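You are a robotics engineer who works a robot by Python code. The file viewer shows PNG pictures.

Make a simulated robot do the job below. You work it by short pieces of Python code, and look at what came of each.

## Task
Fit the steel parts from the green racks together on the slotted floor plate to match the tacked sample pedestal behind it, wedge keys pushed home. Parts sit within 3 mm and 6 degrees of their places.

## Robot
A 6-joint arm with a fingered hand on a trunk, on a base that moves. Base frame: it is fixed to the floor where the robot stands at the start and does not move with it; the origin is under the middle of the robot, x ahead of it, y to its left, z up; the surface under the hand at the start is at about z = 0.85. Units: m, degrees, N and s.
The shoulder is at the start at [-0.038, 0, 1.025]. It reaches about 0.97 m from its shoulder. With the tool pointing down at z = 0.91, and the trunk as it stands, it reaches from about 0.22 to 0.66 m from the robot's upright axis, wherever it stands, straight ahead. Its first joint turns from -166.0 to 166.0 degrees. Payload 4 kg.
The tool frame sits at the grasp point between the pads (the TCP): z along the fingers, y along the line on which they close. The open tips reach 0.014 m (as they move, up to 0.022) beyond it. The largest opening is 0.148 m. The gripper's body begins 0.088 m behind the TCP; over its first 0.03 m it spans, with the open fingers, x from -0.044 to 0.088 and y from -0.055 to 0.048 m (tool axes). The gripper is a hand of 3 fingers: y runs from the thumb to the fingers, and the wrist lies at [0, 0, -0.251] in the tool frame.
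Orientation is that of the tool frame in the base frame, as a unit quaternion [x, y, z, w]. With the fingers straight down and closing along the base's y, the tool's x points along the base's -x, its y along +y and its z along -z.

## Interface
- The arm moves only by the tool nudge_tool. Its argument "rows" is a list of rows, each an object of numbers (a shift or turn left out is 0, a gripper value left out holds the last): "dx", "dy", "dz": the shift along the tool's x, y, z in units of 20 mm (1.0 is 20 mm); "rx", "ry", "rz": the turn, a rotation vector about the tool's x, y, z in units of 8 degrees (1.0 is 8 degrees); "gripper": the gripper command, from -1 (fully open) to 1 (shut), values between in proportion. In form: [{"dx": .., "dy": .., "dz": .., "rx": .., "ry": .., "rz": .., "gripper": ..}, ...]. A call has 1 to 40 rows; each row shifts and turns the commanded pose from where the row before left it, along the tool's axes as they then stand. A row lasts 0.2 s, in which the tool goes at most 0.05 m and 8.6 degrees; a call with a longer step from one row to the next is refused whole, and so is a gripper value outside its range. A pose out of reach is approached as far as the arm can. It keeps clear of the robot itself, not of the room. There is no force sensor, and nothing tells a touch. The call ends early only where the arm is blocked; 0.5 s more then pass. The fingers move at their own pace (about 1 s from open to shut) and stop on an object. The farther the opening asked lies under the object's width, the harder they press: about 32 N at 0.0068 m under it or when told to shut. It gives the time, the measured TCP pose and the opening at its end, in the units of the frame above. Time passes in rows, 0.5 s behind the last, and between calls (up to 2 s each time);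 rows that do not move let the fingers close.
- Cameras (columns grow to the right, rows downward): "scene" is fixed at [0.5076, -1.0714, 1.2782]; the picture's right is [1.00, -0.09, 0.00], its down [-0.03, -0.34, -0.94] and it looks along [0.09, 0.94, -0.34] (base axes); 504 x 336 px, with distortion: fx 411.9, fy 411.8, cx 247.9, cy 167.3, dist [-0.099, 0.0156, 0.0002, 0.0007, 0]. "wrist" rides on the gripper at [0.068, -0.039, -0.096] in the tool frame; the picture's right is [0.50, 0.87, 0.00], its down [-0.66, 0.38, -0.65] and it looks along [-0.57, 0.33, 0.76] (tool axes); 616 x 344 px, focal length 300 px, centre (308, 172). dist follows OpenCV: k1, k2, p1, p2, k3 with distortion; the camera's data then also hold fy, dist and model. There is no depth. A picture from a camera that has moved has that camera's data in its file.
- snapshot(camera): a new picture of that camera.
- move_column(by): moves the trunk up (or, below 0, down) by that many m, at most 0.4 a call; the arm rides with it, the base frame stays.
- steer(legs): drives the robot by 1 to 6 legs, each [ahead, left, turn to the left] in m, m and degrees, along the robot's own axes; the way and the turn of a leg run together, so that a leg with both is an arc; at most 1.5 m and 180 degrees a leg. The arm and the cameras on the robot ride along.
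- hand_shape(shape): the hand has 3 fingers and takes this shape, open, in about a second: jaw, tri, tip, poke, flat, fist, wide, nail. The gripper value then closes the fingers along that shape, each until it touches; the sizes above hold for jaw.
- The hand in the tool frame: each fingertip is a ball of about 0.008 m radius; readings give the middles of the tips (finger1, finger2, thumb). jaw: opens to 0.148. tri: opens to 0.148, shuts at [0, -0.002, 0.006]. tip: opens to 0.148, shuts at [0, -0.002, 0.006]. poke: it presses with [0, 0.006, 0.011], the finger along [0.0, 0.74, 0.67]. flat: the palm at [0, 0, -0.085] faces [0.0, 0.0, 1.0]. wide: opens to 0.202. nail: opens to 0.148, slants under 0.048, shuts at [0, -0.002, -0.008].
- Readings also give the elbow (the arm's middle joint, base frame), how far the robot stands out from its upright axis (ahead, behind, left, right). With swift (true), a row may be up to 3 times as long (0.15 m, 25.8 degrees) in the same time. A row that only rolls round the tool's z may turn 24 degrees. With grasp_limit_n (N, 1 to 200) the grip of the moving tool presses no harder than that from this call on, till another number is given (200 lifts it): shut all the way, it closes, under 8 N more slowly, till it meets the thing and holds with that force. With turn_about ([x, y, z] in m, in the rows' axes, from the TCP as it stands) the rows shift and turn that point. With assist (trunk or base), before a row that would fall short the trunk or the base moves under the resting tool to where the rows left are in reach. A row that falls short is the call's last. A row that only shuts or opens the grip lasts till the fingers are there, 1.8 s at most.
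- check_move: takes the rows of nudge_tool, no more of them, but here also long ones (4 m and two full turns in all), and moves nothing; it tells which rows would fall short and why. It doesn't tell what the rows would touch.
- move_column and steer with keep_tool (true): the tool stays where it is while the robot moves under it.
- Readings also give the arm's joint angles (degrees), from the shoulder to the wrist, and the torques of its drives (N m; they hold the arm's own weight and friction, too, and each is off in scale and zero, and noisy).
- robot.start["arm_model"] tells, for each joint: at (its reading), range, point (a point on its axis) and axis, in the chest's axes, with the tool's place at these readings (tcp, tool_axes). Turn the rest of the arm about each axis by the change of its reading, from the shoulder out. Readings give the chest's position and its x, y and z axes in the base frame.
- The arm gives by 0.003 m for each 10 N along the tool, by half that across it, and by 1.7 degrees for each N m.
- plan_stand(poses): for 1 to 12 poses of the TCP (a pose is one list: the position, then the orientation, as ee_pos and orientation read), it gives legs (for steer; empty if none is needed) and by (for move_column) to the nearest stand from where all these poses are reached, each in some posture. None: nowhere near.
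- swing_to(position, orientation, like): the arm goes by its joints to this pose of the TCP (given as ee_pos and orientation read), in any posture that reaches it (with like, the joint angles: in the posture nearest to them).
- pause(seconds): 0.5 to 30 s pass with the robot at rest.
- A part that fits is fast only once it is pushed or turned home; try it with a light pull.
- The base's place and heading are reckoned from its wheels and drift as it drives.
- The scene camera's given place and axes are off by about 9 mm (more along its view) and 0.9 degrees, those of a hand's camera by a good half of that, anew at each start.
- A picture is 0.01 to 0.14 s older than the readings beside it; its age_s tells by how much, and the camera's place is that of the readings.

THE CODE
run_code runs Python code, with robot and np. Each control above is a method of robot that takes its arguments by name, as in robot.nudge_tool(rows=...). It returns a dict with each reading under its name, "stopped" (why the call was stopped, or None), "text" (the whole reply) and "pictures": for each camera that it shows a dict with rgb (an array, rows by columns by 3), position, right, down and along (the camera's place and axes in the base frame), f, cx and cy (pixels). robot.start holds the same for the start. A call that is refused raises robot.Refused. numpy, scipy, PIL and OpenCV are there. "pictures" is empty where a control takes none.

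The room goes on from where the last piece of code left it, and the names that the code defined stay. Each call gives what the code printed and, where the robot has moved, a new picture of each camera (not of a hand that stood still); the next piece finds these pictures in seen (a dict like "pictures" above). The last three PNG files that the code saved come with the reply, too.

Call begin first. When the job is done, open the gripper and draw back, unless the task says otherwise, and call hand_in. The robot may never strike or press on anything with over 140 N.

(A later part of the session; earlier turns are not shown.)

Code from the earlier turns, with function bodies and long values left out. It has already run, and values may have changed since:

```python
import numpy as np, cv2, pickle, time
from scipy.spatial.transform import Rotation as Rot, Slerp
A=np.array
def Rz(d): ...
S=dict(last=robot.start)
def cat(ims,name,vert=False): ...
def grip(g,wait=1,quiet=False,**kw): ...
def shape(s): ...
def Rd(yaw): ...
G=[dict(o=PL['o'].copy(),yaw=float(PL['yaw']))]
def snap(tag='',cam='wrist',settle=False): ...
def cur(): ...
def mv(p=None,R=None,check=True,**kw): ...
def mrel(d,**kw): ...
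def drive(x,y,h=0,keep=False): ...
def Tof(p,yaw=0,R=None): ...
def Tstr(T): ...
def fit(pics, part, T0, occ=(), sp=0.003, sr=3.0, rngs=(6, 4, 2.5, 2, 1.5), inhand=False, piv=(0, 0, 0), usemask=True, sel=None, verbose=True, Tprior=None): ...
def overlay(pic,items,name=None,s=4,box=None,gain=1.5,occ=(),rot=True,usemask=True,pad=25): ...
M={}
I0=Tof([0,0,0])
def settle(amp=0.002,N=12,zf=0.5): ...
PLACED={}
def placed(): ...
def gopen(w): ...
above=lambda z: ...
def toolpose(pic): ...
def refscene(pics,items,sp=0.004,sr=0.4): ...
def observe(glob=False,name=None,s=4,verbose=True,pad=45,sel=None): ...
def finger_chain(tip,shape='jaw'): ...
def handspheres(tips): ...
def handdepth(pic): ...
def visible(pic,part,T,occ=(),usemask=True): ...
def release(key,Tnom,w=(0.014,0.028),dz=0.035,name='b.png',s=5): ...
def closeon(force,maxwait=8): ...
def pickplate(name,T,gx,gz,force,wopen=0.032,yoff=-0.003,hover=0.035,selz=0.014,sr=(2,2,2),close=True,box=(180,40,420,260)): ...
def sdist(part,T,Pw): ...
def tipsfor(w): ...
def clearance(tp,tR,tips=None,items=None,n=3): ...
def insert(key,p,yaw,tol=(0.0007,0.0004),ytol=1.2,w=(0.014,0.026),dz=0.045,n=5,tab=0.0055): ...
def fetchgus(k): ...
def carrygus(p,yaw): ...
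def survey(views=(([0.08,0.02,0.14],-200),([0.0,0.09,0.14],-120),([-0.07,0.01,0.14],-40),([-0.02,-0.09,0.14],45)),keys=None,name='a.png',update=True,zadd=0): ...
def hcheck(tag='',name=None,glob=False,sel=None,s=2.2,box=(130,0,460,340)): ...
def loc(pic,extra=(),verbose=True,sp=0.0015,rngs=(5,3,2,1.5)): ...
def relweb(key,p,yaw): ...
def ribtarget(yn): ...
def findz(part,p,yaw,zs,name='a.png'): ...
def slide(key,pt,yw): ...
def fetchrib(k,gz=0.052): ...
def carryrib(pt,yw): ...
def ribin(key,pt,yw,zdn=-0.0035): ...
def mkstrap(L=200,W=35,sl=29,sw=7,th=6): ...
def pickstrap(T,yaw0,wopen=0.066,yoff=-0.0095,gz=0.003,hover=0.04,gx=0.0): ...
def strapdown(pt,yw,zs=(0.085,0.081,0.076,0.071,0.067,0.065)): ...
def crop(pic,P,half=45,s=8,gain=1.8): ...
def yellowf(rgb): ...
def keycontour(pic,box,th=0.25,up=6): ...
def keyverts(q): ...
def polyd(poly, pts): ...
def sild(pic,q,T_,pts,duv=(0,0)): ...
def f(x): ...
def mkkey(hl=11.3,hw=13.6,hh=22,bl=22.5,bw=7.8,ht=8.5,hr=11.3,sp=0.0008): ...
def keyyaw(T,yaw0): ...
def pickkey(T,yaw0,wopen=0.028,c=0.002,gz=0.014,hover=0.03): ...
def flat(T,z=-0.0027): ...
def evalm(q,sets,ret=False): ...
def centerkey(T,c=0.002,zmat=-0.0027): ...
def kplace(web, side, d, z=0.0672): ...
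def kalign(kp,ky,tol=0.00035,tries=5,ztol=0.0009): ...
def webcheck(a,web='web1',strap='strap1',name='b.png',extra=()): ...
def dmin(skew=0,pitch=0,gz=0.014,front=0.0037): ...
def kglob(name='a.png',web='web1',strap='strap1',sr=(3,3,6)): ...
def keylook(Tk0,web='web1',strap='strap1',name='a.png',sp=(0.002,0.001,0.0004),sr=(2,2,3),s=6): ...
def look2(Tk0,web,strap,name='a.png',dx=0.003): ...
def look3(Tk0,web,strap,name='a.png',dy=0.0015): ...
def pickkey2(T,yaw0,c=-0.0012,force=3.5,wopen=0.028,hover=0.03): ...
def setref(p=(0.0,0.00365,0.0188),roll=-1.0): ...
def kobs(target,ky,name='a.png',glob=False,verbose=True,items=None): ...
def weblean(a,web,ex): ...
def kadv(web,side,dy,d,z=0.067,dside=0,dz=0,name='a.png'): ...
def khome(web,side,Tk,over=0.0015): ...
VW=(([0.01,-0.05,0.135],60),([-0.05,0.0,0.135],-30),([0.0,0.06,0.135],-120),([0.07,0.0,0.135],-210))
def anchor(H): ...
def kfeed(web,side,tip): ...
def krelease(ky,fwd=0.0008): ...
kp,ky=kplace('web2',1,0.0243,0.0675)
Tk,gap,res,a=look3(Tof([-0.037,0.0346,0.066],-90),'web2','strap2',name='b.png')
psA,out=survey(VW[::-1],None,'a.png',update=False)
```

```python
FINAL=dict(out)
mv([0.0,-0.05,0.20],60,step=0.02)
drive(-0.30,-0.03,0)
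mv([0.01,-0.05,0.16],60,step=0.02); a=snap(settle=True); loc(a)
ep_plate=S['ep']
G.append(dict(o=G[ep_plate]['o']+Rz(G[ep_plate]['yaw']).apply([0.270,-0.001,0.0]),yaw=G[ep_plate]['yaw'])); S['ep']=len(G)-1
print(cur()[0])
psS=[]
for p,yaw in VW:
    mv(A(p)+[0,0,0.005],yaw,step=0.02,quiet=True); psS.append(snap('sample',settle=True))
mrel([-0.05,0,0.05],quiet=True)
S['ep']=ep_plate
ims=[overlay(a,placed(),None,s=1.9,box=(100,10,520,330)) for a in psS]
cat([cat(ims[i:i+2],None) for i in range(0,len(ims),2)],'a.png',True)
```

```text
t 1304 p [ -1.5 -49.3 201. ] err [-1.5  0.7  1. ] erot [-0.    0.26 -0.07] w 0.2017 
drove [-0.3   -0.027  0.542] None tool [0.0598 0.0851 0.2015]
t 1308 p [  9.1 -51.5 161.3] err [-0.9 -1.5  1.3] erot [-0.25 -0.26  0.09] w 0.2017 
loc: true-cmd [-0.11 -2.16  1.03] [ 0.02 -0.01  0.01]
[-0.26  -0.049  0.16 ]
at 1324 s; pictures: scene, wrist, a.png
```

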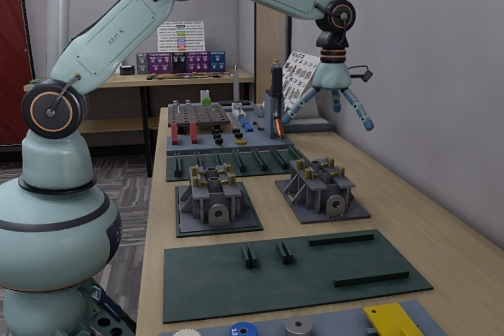

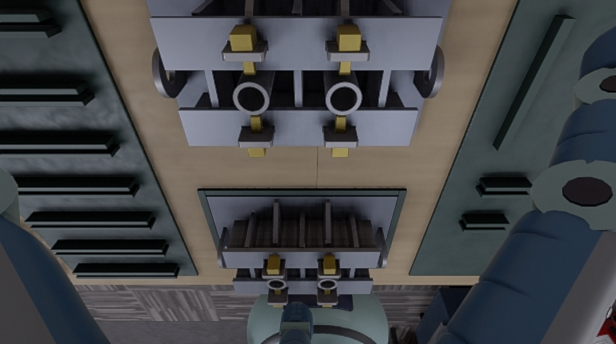

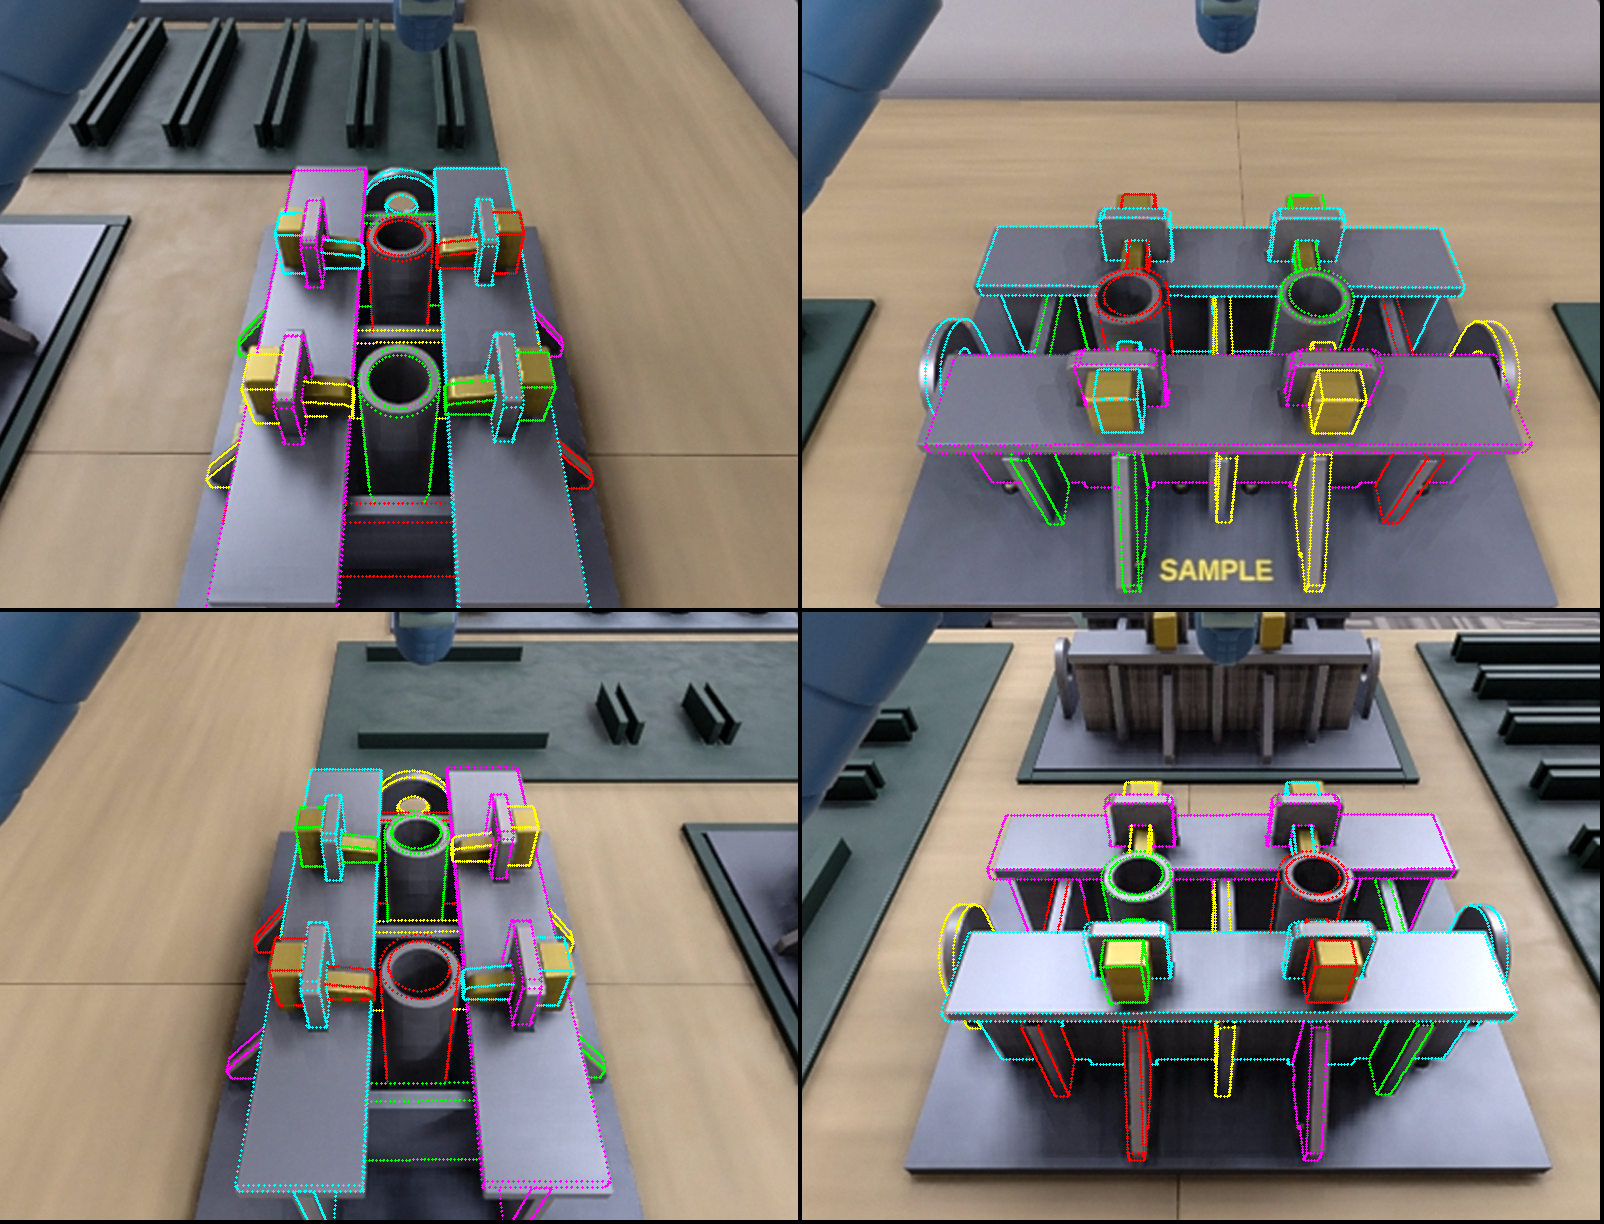

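```python
for a in psS:
    loc(a,sp=0.003,rngs=(7,5,3,2,1.5)); loc(a,sp=0.003)
SAM={}
for k in PLACED:
    nm=k.rstrip('0123456789ABCD'); occ=[(M[j.rstrip('0123456789ABCD')],T) for j,T in PLACED.items() if j!=k]+[(M['plate'],I0)]
    SAM[k]=fit(psS,M[nm],FINAL[k],occ=occ,sp=0.0015,sr=[1.5,1.5,0.01] if nm=='tube' else 1.5,rngs=(4,3,2,1.5,1.5),sel=above(0.002) if nm not in('strap','key') else None,verbose=False)
    d=(FINAL[k][0]-SAM[k][0])*1e3; ang=np.degrees(Rot.from_matrix(FINAL[k][1]@SAM[k][1].T).magnitude())
    print('%-7s sample'%k,np.round(SAM[k][0]*1e3,1),'mine-sample',np.round(d,1),'|d| %.1f'%np.linalg.norm(d),'angle %.1f'%ang)
def cropim(a,P,h=75): return overlay(a,[],None,s=5,box=crop(a,A(P),h))
cat([cat([cropim(psA[3],[0,-0.02,0.07]),cropim(psS[0],[0,-0.02,0.07])],None),cat([cropim(psA[1],[0,0.02,0.07]),cropim(psS[2],[0,0.02,0.07])],None)],'a.png',True)
```

```text
loc: true-cmd [-1.35 -2.09  2.4 ] [-0.04 -0.03  0.1 ]
loc: true-cmd [-1.35 -2.09  2.4 ] [-0.04 -0.02  0.1 ]
loc: true-cmd [-1.85 -2.24  0.64] [-0.04 -0.05  0.12]
loc: true-cmd [-1.86 -2.23  0.64] [-0.05 -0.05  0.13]
loc: true-cmd [-1.12 -2.45  0.64] [0.08 0.03 0.06]
loc: true-cmd [-1.13 -2.44  0.64] [0.08 0.03 0.06]
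loc: true-cmd [-0.6  -1.92  0.97] [0.04 0.06 0.01]
loc: true-cmd [-0.59 -1.93  0.96] [0.05 0.06 0.01]
tube1   sample [ 0.1 35.1 -4.4] mine-sample [ 0.1 -0.4 -0.2] |d| 0.5 angle 0.1
tube2   sample [  0.1 -34.7  -4.5] mine-sample [-0.1  0.4 -0.1] |d| 0.4 angle 0.1
lug1    sample [  -0.  -116.8   -0.5] mine-sample [-0.6  0.6  0.2] |d| 0.9 angle 0.9
lug2    sample [  0.4 117.2  -0.3] mine-sample [ 0.2 -0.4  0.1] |d| 0.5 angle 1.2
gus1    sample [56.6 34.9  0.6] mine-sample [ 0.5 -0.  -0.3] |d| 0.6 angle 0.6
gus2    sample [ 56.6 -35.1   0.3] mine-sample [ 0.5  0.2 -0.1] |d| 0.5 angle 0.4
gus3    sample [-56.1  35.7   0.5] mine-sample [-0.5 -0.8 -0.3] |d| 1.0 angle 2.2
gus4    sample [-56.1 -35.    0.7] mine-sample [-0.5  0.4 -0.3] |d| 0.7 angle 1.3
web1    sample [34.8  0.  -0. ] mine-sample [ 0.   0.2 -0. ] |d| 0.2 angle 0.2
web2    sample [-34.9  -0.2  -0.2] mine-sample [-0.4 -0.4  0.2] |d| 0.7 angle 0.3
rib1    sample [  0.1 -70.1  -0.3] mine-sample [ 0.   0.2 -0.4] |d| 0.4 angle 0.5
rib2    sample [-0.2 70.1 -0.1] mine-sample [ 0.  -0.7 -0.5] |d| 0.9 angle 0.7
rib3    sample [-0.3  0.2 -0. ] mine-sample [ 0.2 -0.5 -0.6] |d| 0.8 angle 0.3
strap1  sample [35.1  0.1 60.3] mine-sample [ 0.   0.4 -0.2] |d| 0.5 angle 0.2
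strap2  sample [-35.   -0.   60.3] mine-sample [-0.2 -0.7 -0.2] |d| 0.7 angle 0.1
keyA    sample [38.7 34.9 67.1] mine-sample [-0.5 -0.2 -0.8] |d| 1.0 angle 0.5
keyB    sample [ 38.5 -34.9  66.8] mine-sample [-0.2  0.2 -0.6] |d| 0.7 angle 0.5
keyC    sample [-38.1 -35.2  67.1] mine-sample [ 0.2 -0.3 -0.9] |d| 0.9 angle 0.8
keyD    sample [-38.2  34.8  67.1] mine-sample [ 0.3 -0.1 -0.8] |d| 0.9 angle 0.5
at 1324 s; pictures: a.png
```

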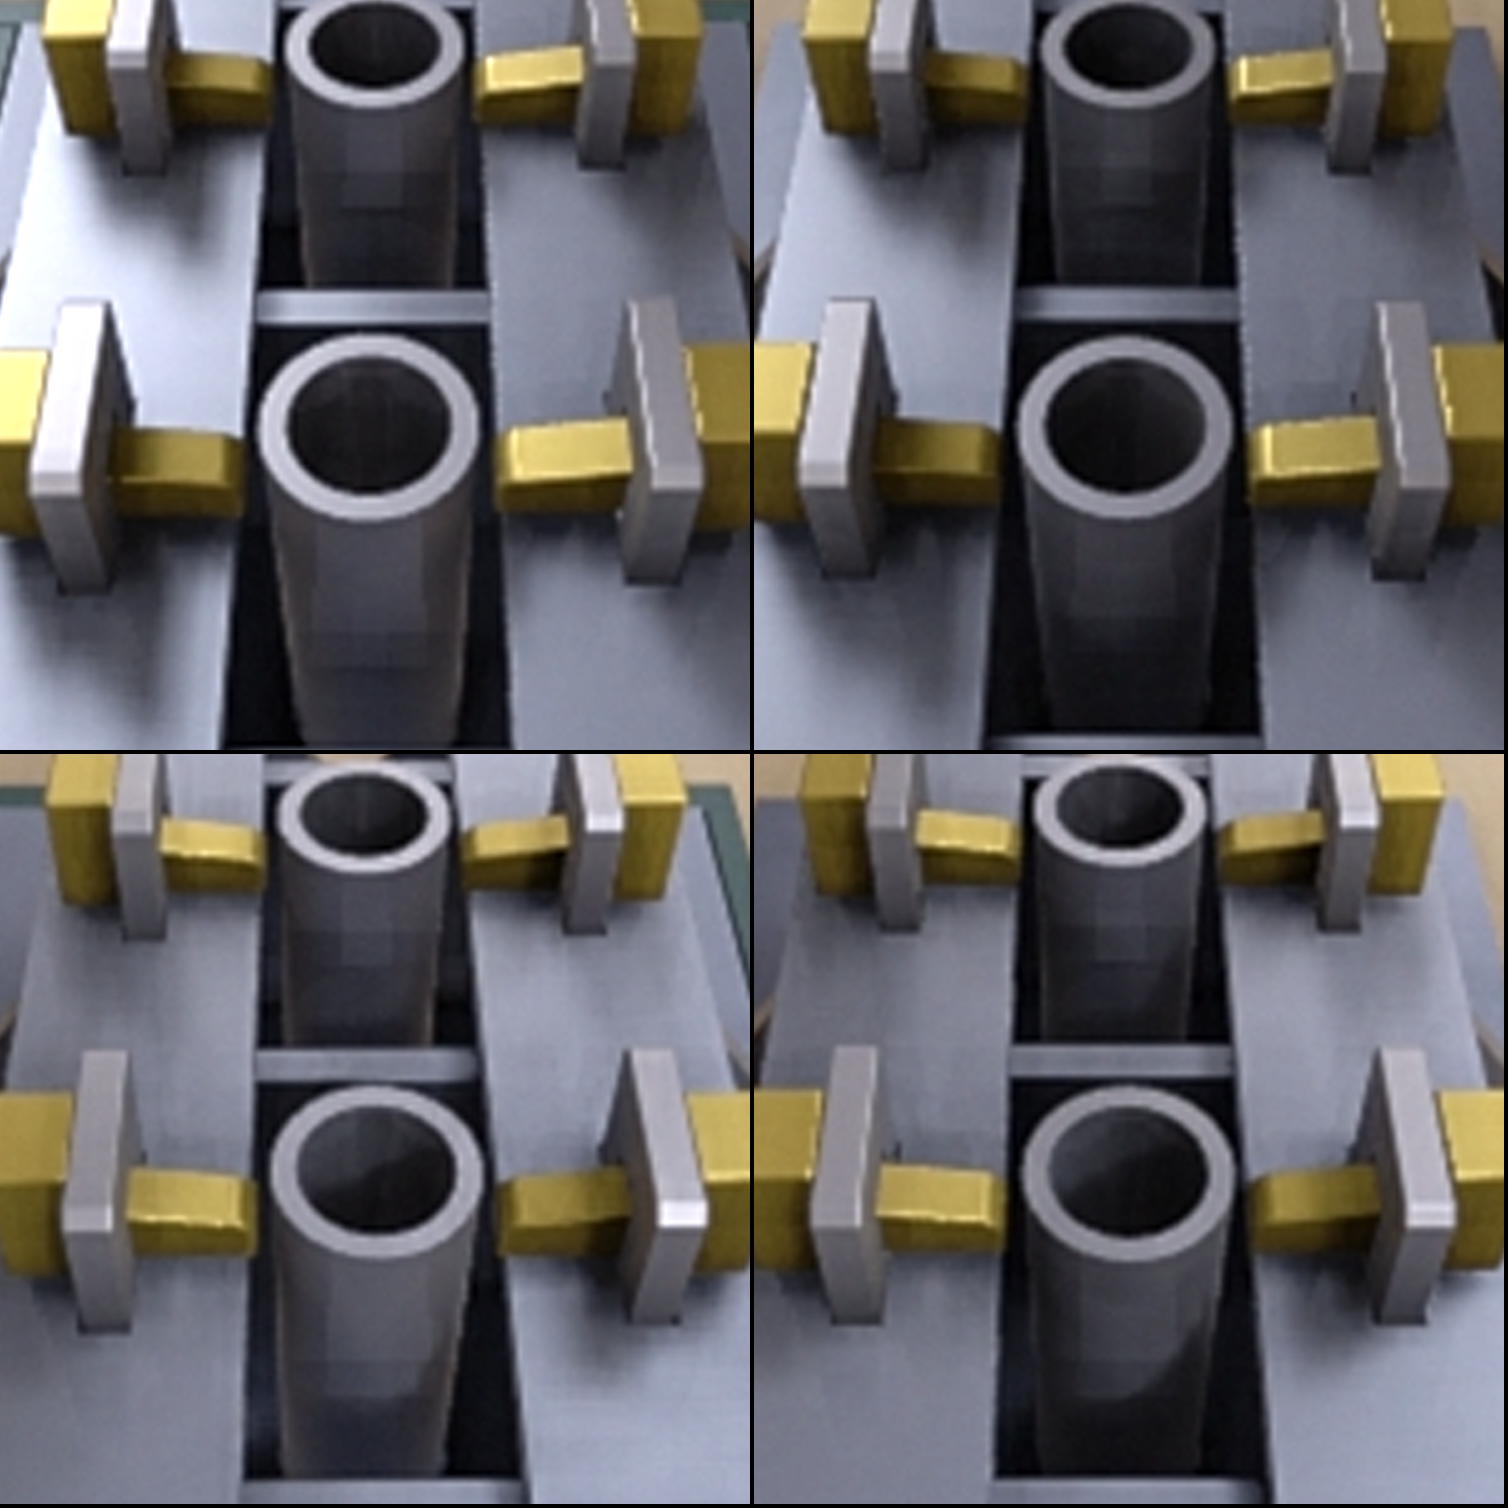

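```python
PLACED.update({k:FINAL[k] for k in ('keyA','keyB','keyC','keyD','rib1','rib2','rib3','strap1','strap2','web1')})
PLACED['web2']=Tof([-0.0351,-0.0005,0.0],90.0)
mv([0.05,0.0,0.20],-90,step=0.025)
drive(-0.36,-0.16,0)
mv([0.03,0.0,0.17],60,step=0.02); a=snap(settle=True); loc(a); shape('jaw')
for r_ in (0.028,0.022,0.016,0.012):
    tips=[[0.866*r_,0.5*r_,0.006],[-0.866*r_,0.5*r_,0.006],[0,-max(r_,0.025),0.006]]
    print(r_,clearance(A([0.032,0.035,0.0895]),Rd(90),tips,n=4))
```

```text
t 1327 p [ 47.8   0.6 202.8] err [-2.2  0.6  2.8] erot [ 0.06 -0.41  0.27] w 0.2017 
drove [-0.363 -0.161  0.242] None tool [-0.0118 -0.1329  0.2018]
t 1333 p [ 28.7   0.9 169.2] err [-1.3  0.9 -0.8] erot [-0.52  0.25 -0.07] w 0.2017 
loc: true-cmd [-0.58  0.53 -1.09] [ 0.05 -0.03 -0.01]
jaw 0.1475 [[0.0722, 0.0424, 0.0047], [-0.0723, 0.0412, 0.0049], [-0.0009, -0.0829, 0.0064]]
0.028 [(2.3, 'keyA', 'f2.0.0'), (7.6, 'tube1', 'f0.0.0'), (8.3, 'web1', 'f1.0.0'), (8.6, 'strap1', 'f1.0.0')]
0.022 [(-0.7, 'keyA', 'f2.0.0'), (3.0, 'web1', 'f1.0.0'), (5.9, 'tube1', 'f0.0.0'), (8.6, 'strap1', 'f1.0.0')]
0.016 [(-1.0, 'web1', 'f1.0.0'), (-0.7, 'keyA', 'f2.0.0'), (5.3, 'tube1', 'f0.0.0'), (8.6, 'strap1', 'f1.0.0')]
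0.012 [(-3.0, 'web1', 'f1.0.0'), (-0.7, 'keyA', 'f2.0.0'), (5.7, 'tube1', 'f0.0.0'), (8.6, 'strap1', 'f1.0.0')]
at 1335 s; pictures: scene, wrist
```

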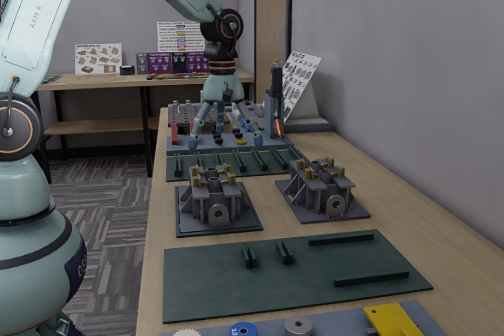

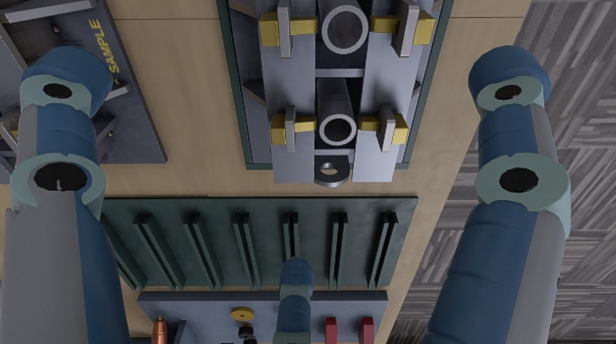

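```python
def straddle(web,side):
    sx=1 if web=='web1' else -1; ky=90.0*sx
    tgt=A([sx*(abs(PLACED[web][0][0])-0.003),PLACED[web][0][1]+side*0.035,0.0895])
    grip(gopen(0.045),wait=3,grasp_limit_n=10,quiet=True)
    mv(tgt+[0,0,0.05],ky,step=0.015,quiet=True); mv(tgt+[0,0,0.022],ky,step=0.008,quiet=True); settle(0.001,8)
    a=snap(); loc(a); off=cur()[0]-toolpose(a)[0]
    mv(tgt+off,ky,step=0.004,quiet=True)
    for k in range(3):
        a=snap(); loc(a,verbose=False); tp=toolpose(a); e=tp[0]-tgt; print('err',np.round(e*1e3,1),clearance(tp[0],Rot.from_matrix(tp[1]),n=2))
        if np.abs(e).max()<0.001: break
        mrel(-0.7*e,n=2,quiet=True,check=False)
    return a
def pinchlook(web,key,name=None):
    a=snap(); loc(a,verbose=False); Tw,ln=weblean(a,web,[])
    items=[(M[j.rstrip('0123456789ABCD')],Tw if j==web else T) for j,T in PLACED.items() if j!=key]
    Tk=fit([a],M['key'],PLACED[key],sp=[0.0003,0.001,0.0003],sr=[0.5,0.5,1.0],occ=items,rngs=(5,3,2,1.5),verbose=False)
    print('web',Tstr(Tw),'key',Tstr(Tk),S['last']['fingertips'],S['last']['joint torques'][:4])
    return overlay(a,[(M['key'],Tk)]+items,name,s=2.6,box=(150,20,460,300))
a=straddle('web1',1); i0=pinchlook('web1','keyA')
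closeon(2.5); i1=pinchlook('web1','keyA')
cat([i0,i1],'a.png')
```

```text
loc: true-cmd [ 0.18  1.4  -0.28] [ 0.03  0.12 -0.02]
err [ 0.9 -1.   0.4] [(5.3, 'keyA', 'f2.0.0'), (8.8, 'web1', 'f1.0.0')]
web p [34.97  0.2   0.02] ypr(z,y,x) [-89.68   0.03  -0.15] key p [37.93 34.81 66.09] ypr(z,y,x) [90.18  1.04 -0.41] [[0.0269, 0.0147, 0.0054], [-0.0256, 0.0151, 0.006], [0.0002, -0.0302, 0.0062]] [-1.65, -16.44, -1.44, -4.34]
closed w 0.02 [[0.0112, 0.0074, 0.006], [-0.011, 0.0067, 0.0049], [-0.0007, -0.0229, 0.0056]]
web p [34.92  0.31 -0.01] ypr(z,y,x) [-89.77   0.    -0.25] key p [38.54 34.76 66.28] ypr(z,y,x) [90.2   1.09 -0.23] [[0.0112, 0.0074, 0.006], [-0.011, 0.0067, 0.0049], [-0.0007, -0.0229, 0.0056]] [-1.55, -16.88, -1.34, -5.38]
at 1350 s; pictures: scene, wrist, a.png
```

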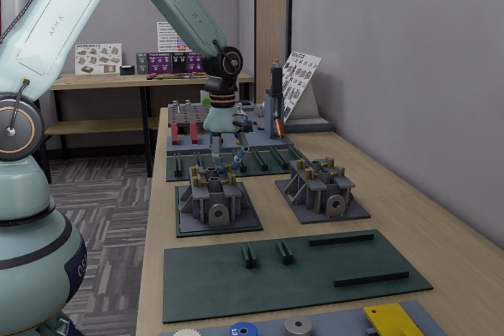

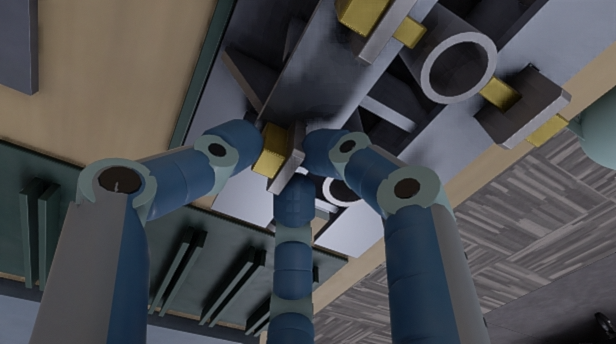

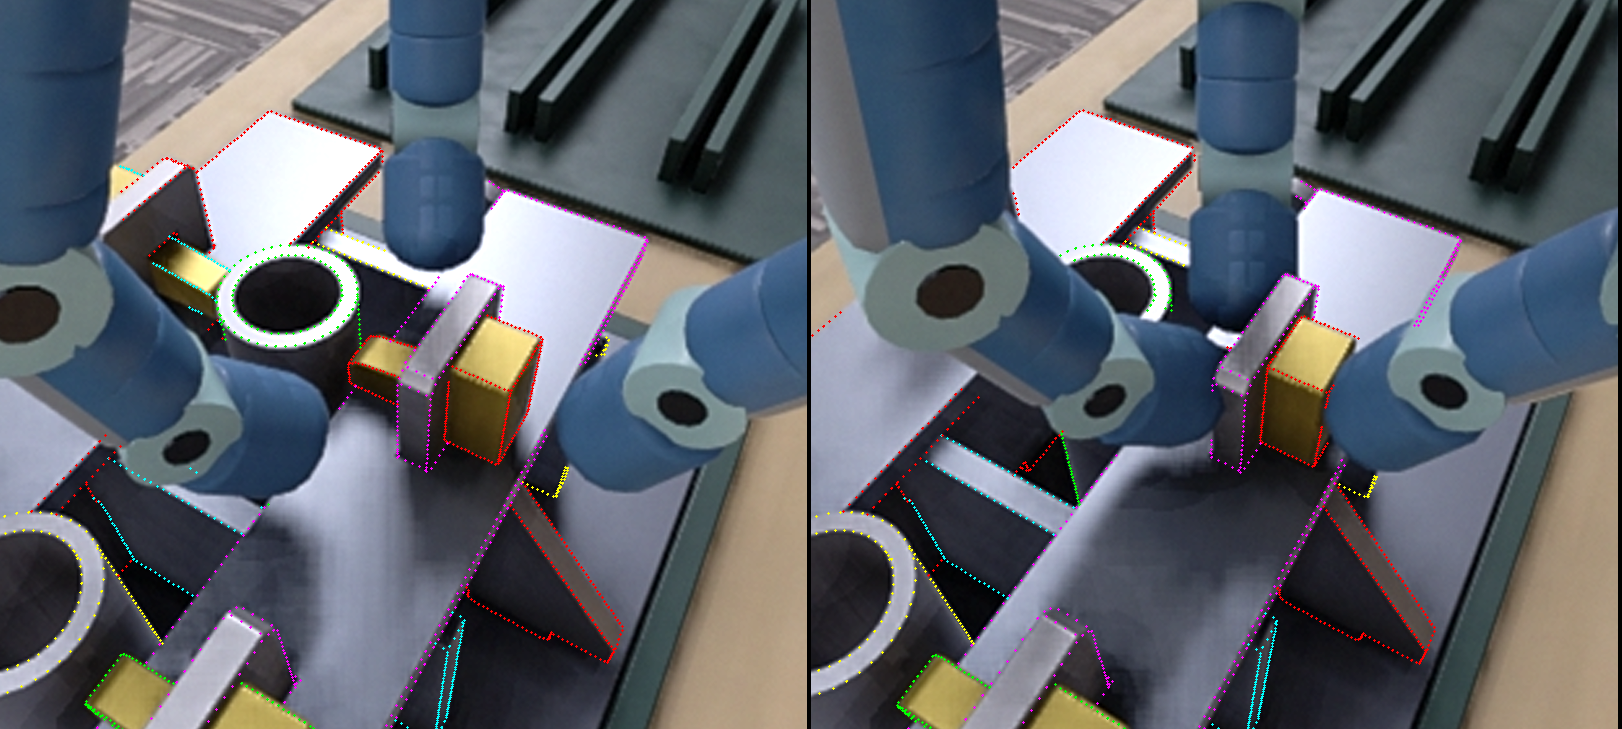

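```python
closeon(8); pinchlook('web1','keyA')
closeon(14); pinchlook('web1','keyA')
closeon(20); i0=pinchlook('web1','keyA')
grip(1,wait=2,grasp_limit_n=8,quiet=True); grip(1,wait=2,grasp_limit_n=2,quiet=True)
grip(gopen(0.045),wait=3); i1=pinchlook('web1','keyA')
cat([i0,i1],'a.png')
```

```text
closed w 0.0197 [[0.0094, 0.0041, 0.0037], [-0.0094, 0.0043, 0.0051], [-0.0007, -0.0229, 0.0056]]
web p [34.98  0.25 -0.  ] ypr(z,y,x) [-89.75  -0.01  -0.78] key p [38.91 34.73 66.3 ] ypr(z,y,x) [89.92  1.06 -0.55] [[0.0094, 0.0041, 0.0037], [-0.0094, 0.0043, 0.0051], [-0.0007, -0.0229, 0.0056]] [-1.35, -17.18, -1.6, -5.63]
closed w 0.0196 [[0.0078, 0.0048, 0.0038], [-0.0077, 0.0051, 0.0038], [-0.0007, -0.0229, 0.0056]]
web p [34.86  0.26 -0.01] ypr(z,y,x) [-89.71   0.    -1.06] key p [39.05 34.72 66.29] ypr(z,y,x) [89.95  1.04 -0.55] [[0.0078, 0.0048, 0.0038], [-0.0077, 0.0051, 0.0038], [-0.0007, -0.0229, 0.0056]] [-1.53, -17.69, -1.38, -6.16]
closed w 0.0192 [[0.007, 0.0043, 0.0035], [-0.0067, 0.0039, 0.0043], [0.0002, -0.0219, 0.0068]]
web p [34.99  0.23 -0.02] ypr(z,y,x) [-89.72  -0.01  -0.99] key p [39.04 34.72 66.29] ypr(z,y,x) [89.99  1.04 -0.6 ] [[0.007, 0.0043, 0.0035], [-0.0067, 0.0039, 0.0043], [0.0002, -0.0219, 0.0068]] [-1.24, -17.87, -1.43, -6.18]
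g 0.3918918918918919 w 0.0448 tips [[0.026, 0.0143, 0.0061], [-0.0259, 0.0151, 0.0055], [-0.0004, -0.0311, 0.0053]] None
web p [34.79  0.29  0.05] ypr(z,y,x) [-89.73   0.03  -0.29] key p [37.91 34.84 66.1 ] ypr(z,y,x) [90.21  1.03 -0.47] [[0.026, 0.0143, 0.0061], [-0.0259, 0.0151, 0.0055], [-0.0004, -0.0311, 0.0053]] [-1.25, -16.47, -1.16, -5.02]
at 1367 s; pictures: scene, wrist, a.png
```

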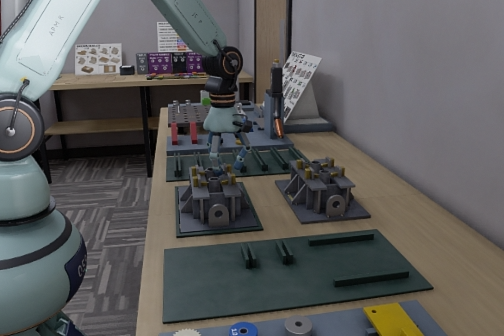

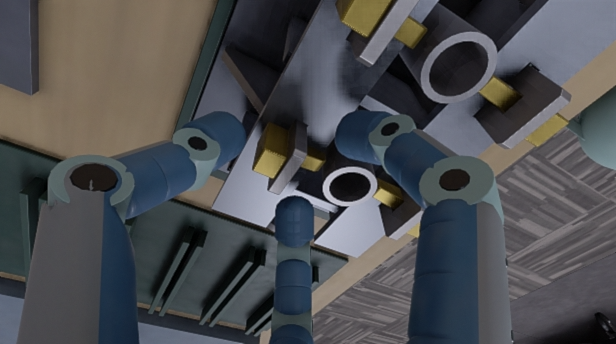

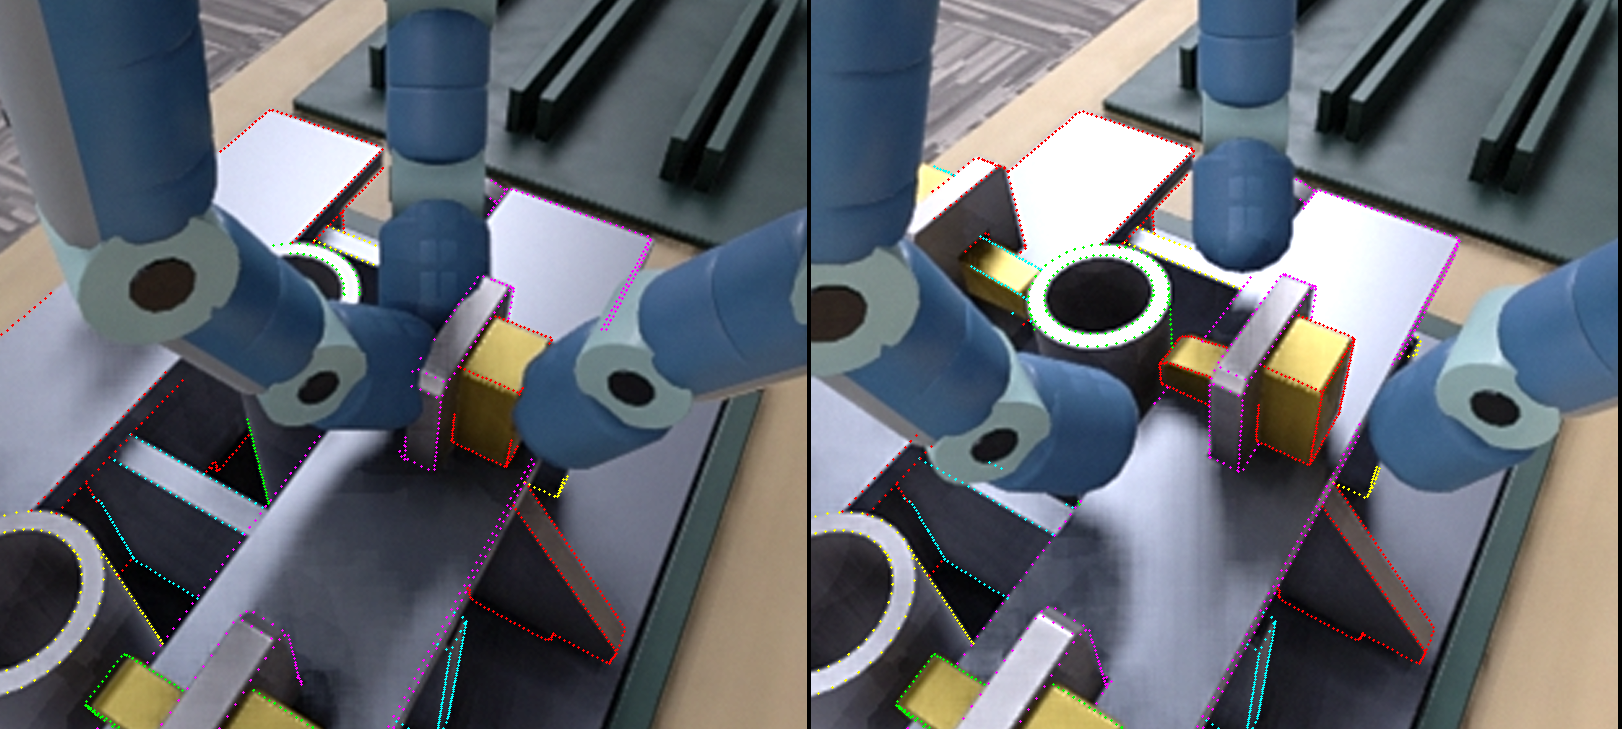

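```python
def pinch(web,side,key):
    straddle(web,side); pinchlook(web,key)
    closeon(2.5); closeon(8); closeon(14); closeon(20); i0=pinchlook(web,key)
    grip(1,wait=2,grasp_limit_n=8,quiet=True); grip(1,wait=2,grasp_limit_n=2,quiet=True)
    grip(gopen(0.045),wait=3); i1=pinchlook(web,key)
    mrel([0,0,0.05],step=0.006,quiet=True)
    return cat([i0,i1],None)
mrel([0,0,0.05],step=0.006,quiet=True)
im=pinch('web1',-1,'keyB'); im.save('a.png')
```

```text
loc: true-cmd [ 0.05  1.37 -0.82] [ 0.08  0.09 -0.02]
err [-0.1  0.9  0.4] [(5.0, 'keyB', 'f2.0.0'), (8.9, 'tube2', 'f0.0.0')]
web p [35.05  0.05 -0.12] ypr(z,y,x) [-89.83  -0.11  -0.08] key p [ 38.17 -34.57  66.01] ypr(z,y,x) [90.67 -0.81 -0.34] [[0.026, 0.0143, 0.0061], [-0.0259, 0.0151, 0.0055], [-0.0004, -0.0311, 0.0053]] [-1.32, -15.49, -1.48, -4.58]
closed w 0.0158 [[0.0088, 0.0051, 0.0066], [-0.0073, 0.0045, 0.0069], [0.0001, -0.0251, 0.0065]]
closed w 0.0152 [[0.0088, 0.0051, 0.0066], [-0.0073, 0.0045, 0.0069], [0.0001, -0.0251, 0.0065]]
closed w 0.0152 [[0.0088, 0.0051, 0.0066], [-0.0081, 0.0042, 0.0074], [0.0001, -0.0242, 0.0056]]
closed w 0.0152 [[0.0088, 0.0051, 0.0066], [-0.0054, 0.0042, 0.0073], [0.0001, -0.0242, 0.0056]]
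web p [34.85  0.27 -0.15] ypr(z,y,x) [-89.85  -0.13  -0.44] key p [ 38.57 -34.71  66.14] ypr(z,y,x) [90.41 -0.83 -0.55] [[0.0088, 0.0051, 0.0066], [-0.0054, 0.0042, 0.0073], [0.0001, -0.0242, 0.0056]] [-1.09, -16.04, -1.08, -5.28]
g 0.3918918918918919 w 0.0446 tips [[0.0269, 0.0149, 0.0065], [-0.0261, 0.0147, 0.0063], [-0.0004, -0.0316, 0.0061]] None
web p [35.    0.12 -0.12] ypr(z,y,x) [-89.85  -0.08  -0.11] key p [ 38.16 -34.55  65.96] ypr(z,y,x) [90.9  -0.88 -0.38] [[0.0269, 0.0149, 0.0065], [-0.0261, 0.0147, 0.0063], [-0.0004, -0.0316, 0.0061]] [-1.02, -15.46, -1.31, -4.86]
at 1389 s; pictures: scene, wrist, a.png
```

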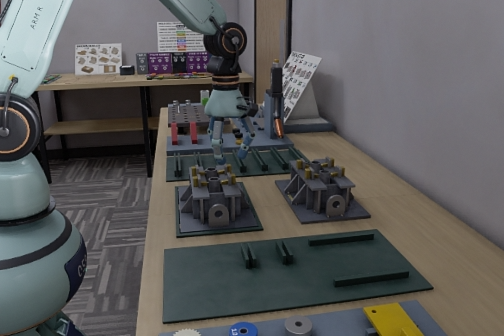

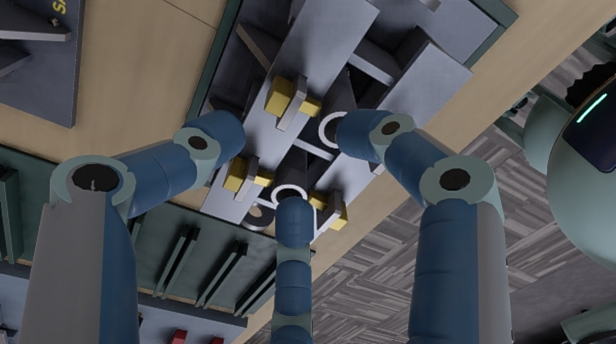

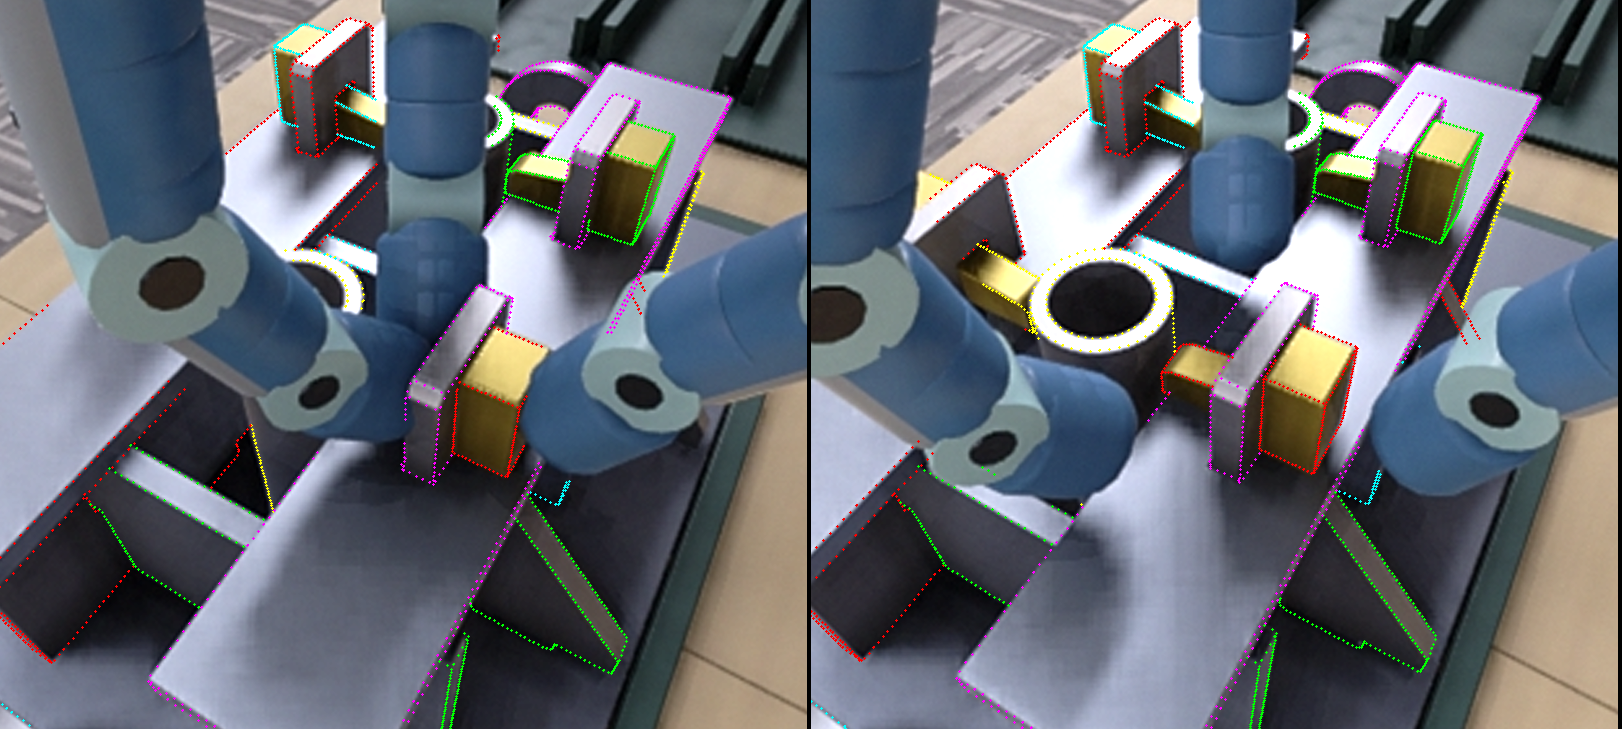

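```python
mv([0.0,-0.035,0.15],0,step=0.015); mv(None,-90)
i_c=pinch('web2',-1,'keyC'); i_d=pinch('web2',1,'keyD')
i_c.save('a.png'); i_d.save('b.png')
```

```text
t 1392 p [  0.1 -32.2 149.6] err [ 0.1  2.8 -0.4] erot [-0.36 -0.33 -0.11] w 0.0446 
t 1395 p [ -0.1 -31.8 149.5] err [-0.1  3.2 -0.5] erot [-0.32  0.01 -0.05] w 0.0446 
loc: true-cmd [1.45 1.64 0.77] [-0.06  0.03 -0.04]
err [ 0.9 -1.   0.8] [(5.7, 'keyC', 'f2.0.0'), (8.0, 'tube2', 'f0.0.0')]
err [-0.1 -0.4 -0.8] [(6.7, 'keyC', 'f2.0.0'), (7.1, 'strap2', 'f0.0.0')]
web p [-34.99  -0.4    0.03] ypr(z,y,x) [90.01  0.04 -0.11] key p [-37.98 -35.58  66.15] ypr(z,y,x) [-90.79   0.49  -1.04] [[0.0269, 0.0149, 0.0065], [-0.0261, 0.0147, 0.0063], [-0.0004, -0.0316, 0.0061]] [-1.54, -12.84, -1.48, -4.58]
closed w 0.0163 [[0.0076, 0.0061, 0.0063], [-0.0084, 0.005, 0.0058], [-0.0002, -0.0236, 0.0061]]
closed w 0.0163 [[0.0067, 0.0044, 0.0061], [-0.0084, 0.005, 0.0058], [-0.0007, -0.0227, 0.0059]]
closed w 0.0171 [[0.0067, 0.0044, 0.0061], [-0.0084, 0.005, 0.0058], [-0.0007, -0.0227, 0.0059]]
closed w 0.0171 [[0.0069, 0.0044, 0.0062], [-0.0072, 0.0037, 0.005], [-0.0001, -0.0232, 0.0052]]
web p [-35.02  -0.32   0.03] ypr(z,y,x) [89.99  0.03 -0.88] key p [-39.02 -35.44  66.2 ] ypr(z,y,x) [-90.04   0.57  -1.08] [[0.0069, 0.0044, 0.0062], [-0.0072, 0.0037, 0.005], [-0.0001, -0.0232, 0.0052]] [-1.43, -13.31, -1.69, -3.77]
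g 0.3918918918918919 w 0.044 tips [[0.0267, 0.0143, 0.0059], [-0.0268, 0.0143, 0.0057], [0.0, -0.0308, 0.0064]] None
web p [-35.02  -0.36  -0.03] ypr(z,y,x) [90.02  0.03 -0.05] key p [-37.98 -35.53  66.08] ypr(z,y,x) [-90.45   0.45  -1.  ] [[0.0267, 0.0143, 0.0059], [-0.0268, 0.0143, 0.0057], [0.0, -0.0308, 0.0064]] [-1.09, -13.18, -1.6, -4.39]
loc: true-cmd [0.17 0.47 0.76] [-0.07  0.02  0.02]
err [ 0.7 -0.3  0.3] [(4.9, 'keyD', 'f2.0.0'), (8.7, 'strap2', 'f0.0.0')]
web p [-34.99  -0.41  -0.15] ypr(z,y,x) [90.03 -0.04 -0.1 ] key p [-38.14  34.54  66.27] ypr(z,y,x) [-90.31  -1.02  -1.24] [[0.0267, 0.0143, 0.0059], [-0.0268, 0.0143, 0.0057], [0.0, -0.0308, 0.0064]] [-1.77, -14.41, -1.27, -4.48]
closed w 0.0178 [[0.0067, 0.0064, 0.0059], [-0.0086, 0.006, 0.0055], [-0.0001, -0.0233, 0.006]]
closed w 0.0175 [[0.0071, 0.005, 0.0059], [-0.0076, 0.0046, 0.0054], [-0.0001, -0.0233, 0.006]]
closed w 0.0166 [[0.0057, 0.0033, 0.0057], [-0.0063, 0.0042, 0.0041], [0.0, -0.0231, 0.0063]]
closed w 0.0168 [[0.0057, 0.0033, 0.0057], [-0.0063, 0.0042, 0.0041], [0.0, -0.0231, 0.0063]]
web p [-35.07  -0.4   -0.16] ypr(z,y,x) [90.04 -0.   -0.23] key p [-38.3   34.5   66.42] ypr(z,y,x) [-89.24  -0.94  -1.28] [[0.0057, 0.0033, 0.0057], [-0.0063, 0.0042, 0.0041], [0.0, -0.0231, 0.0063]] [-0.3, -14.69, -1.21, -3.8]
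g 0.3918918918918919 w 0.0442 tips [[0.0275, 0.0149, 0.0062], [-0.0257, 0.0159, 0.0065], [0.0004, -0.031, 0.0064]] None
web p [-35.    -0.49  -0.19] ypr(z,y,x) [90.02 -0.   -0.08] key p [-38.22  34.21  66.45] ypr(z,y,x) [-90.24  -0.89  -1.22] [[0.0275, 0.0149, 0.0062], [-0.0257, 0.0159, 0.0065], [0.0004, -0.031, 0.0064]] [-1.61, -14.13, -1.48, -4.82]
at 1436 s; pictures: scene, wrist, a.png, b.png
```

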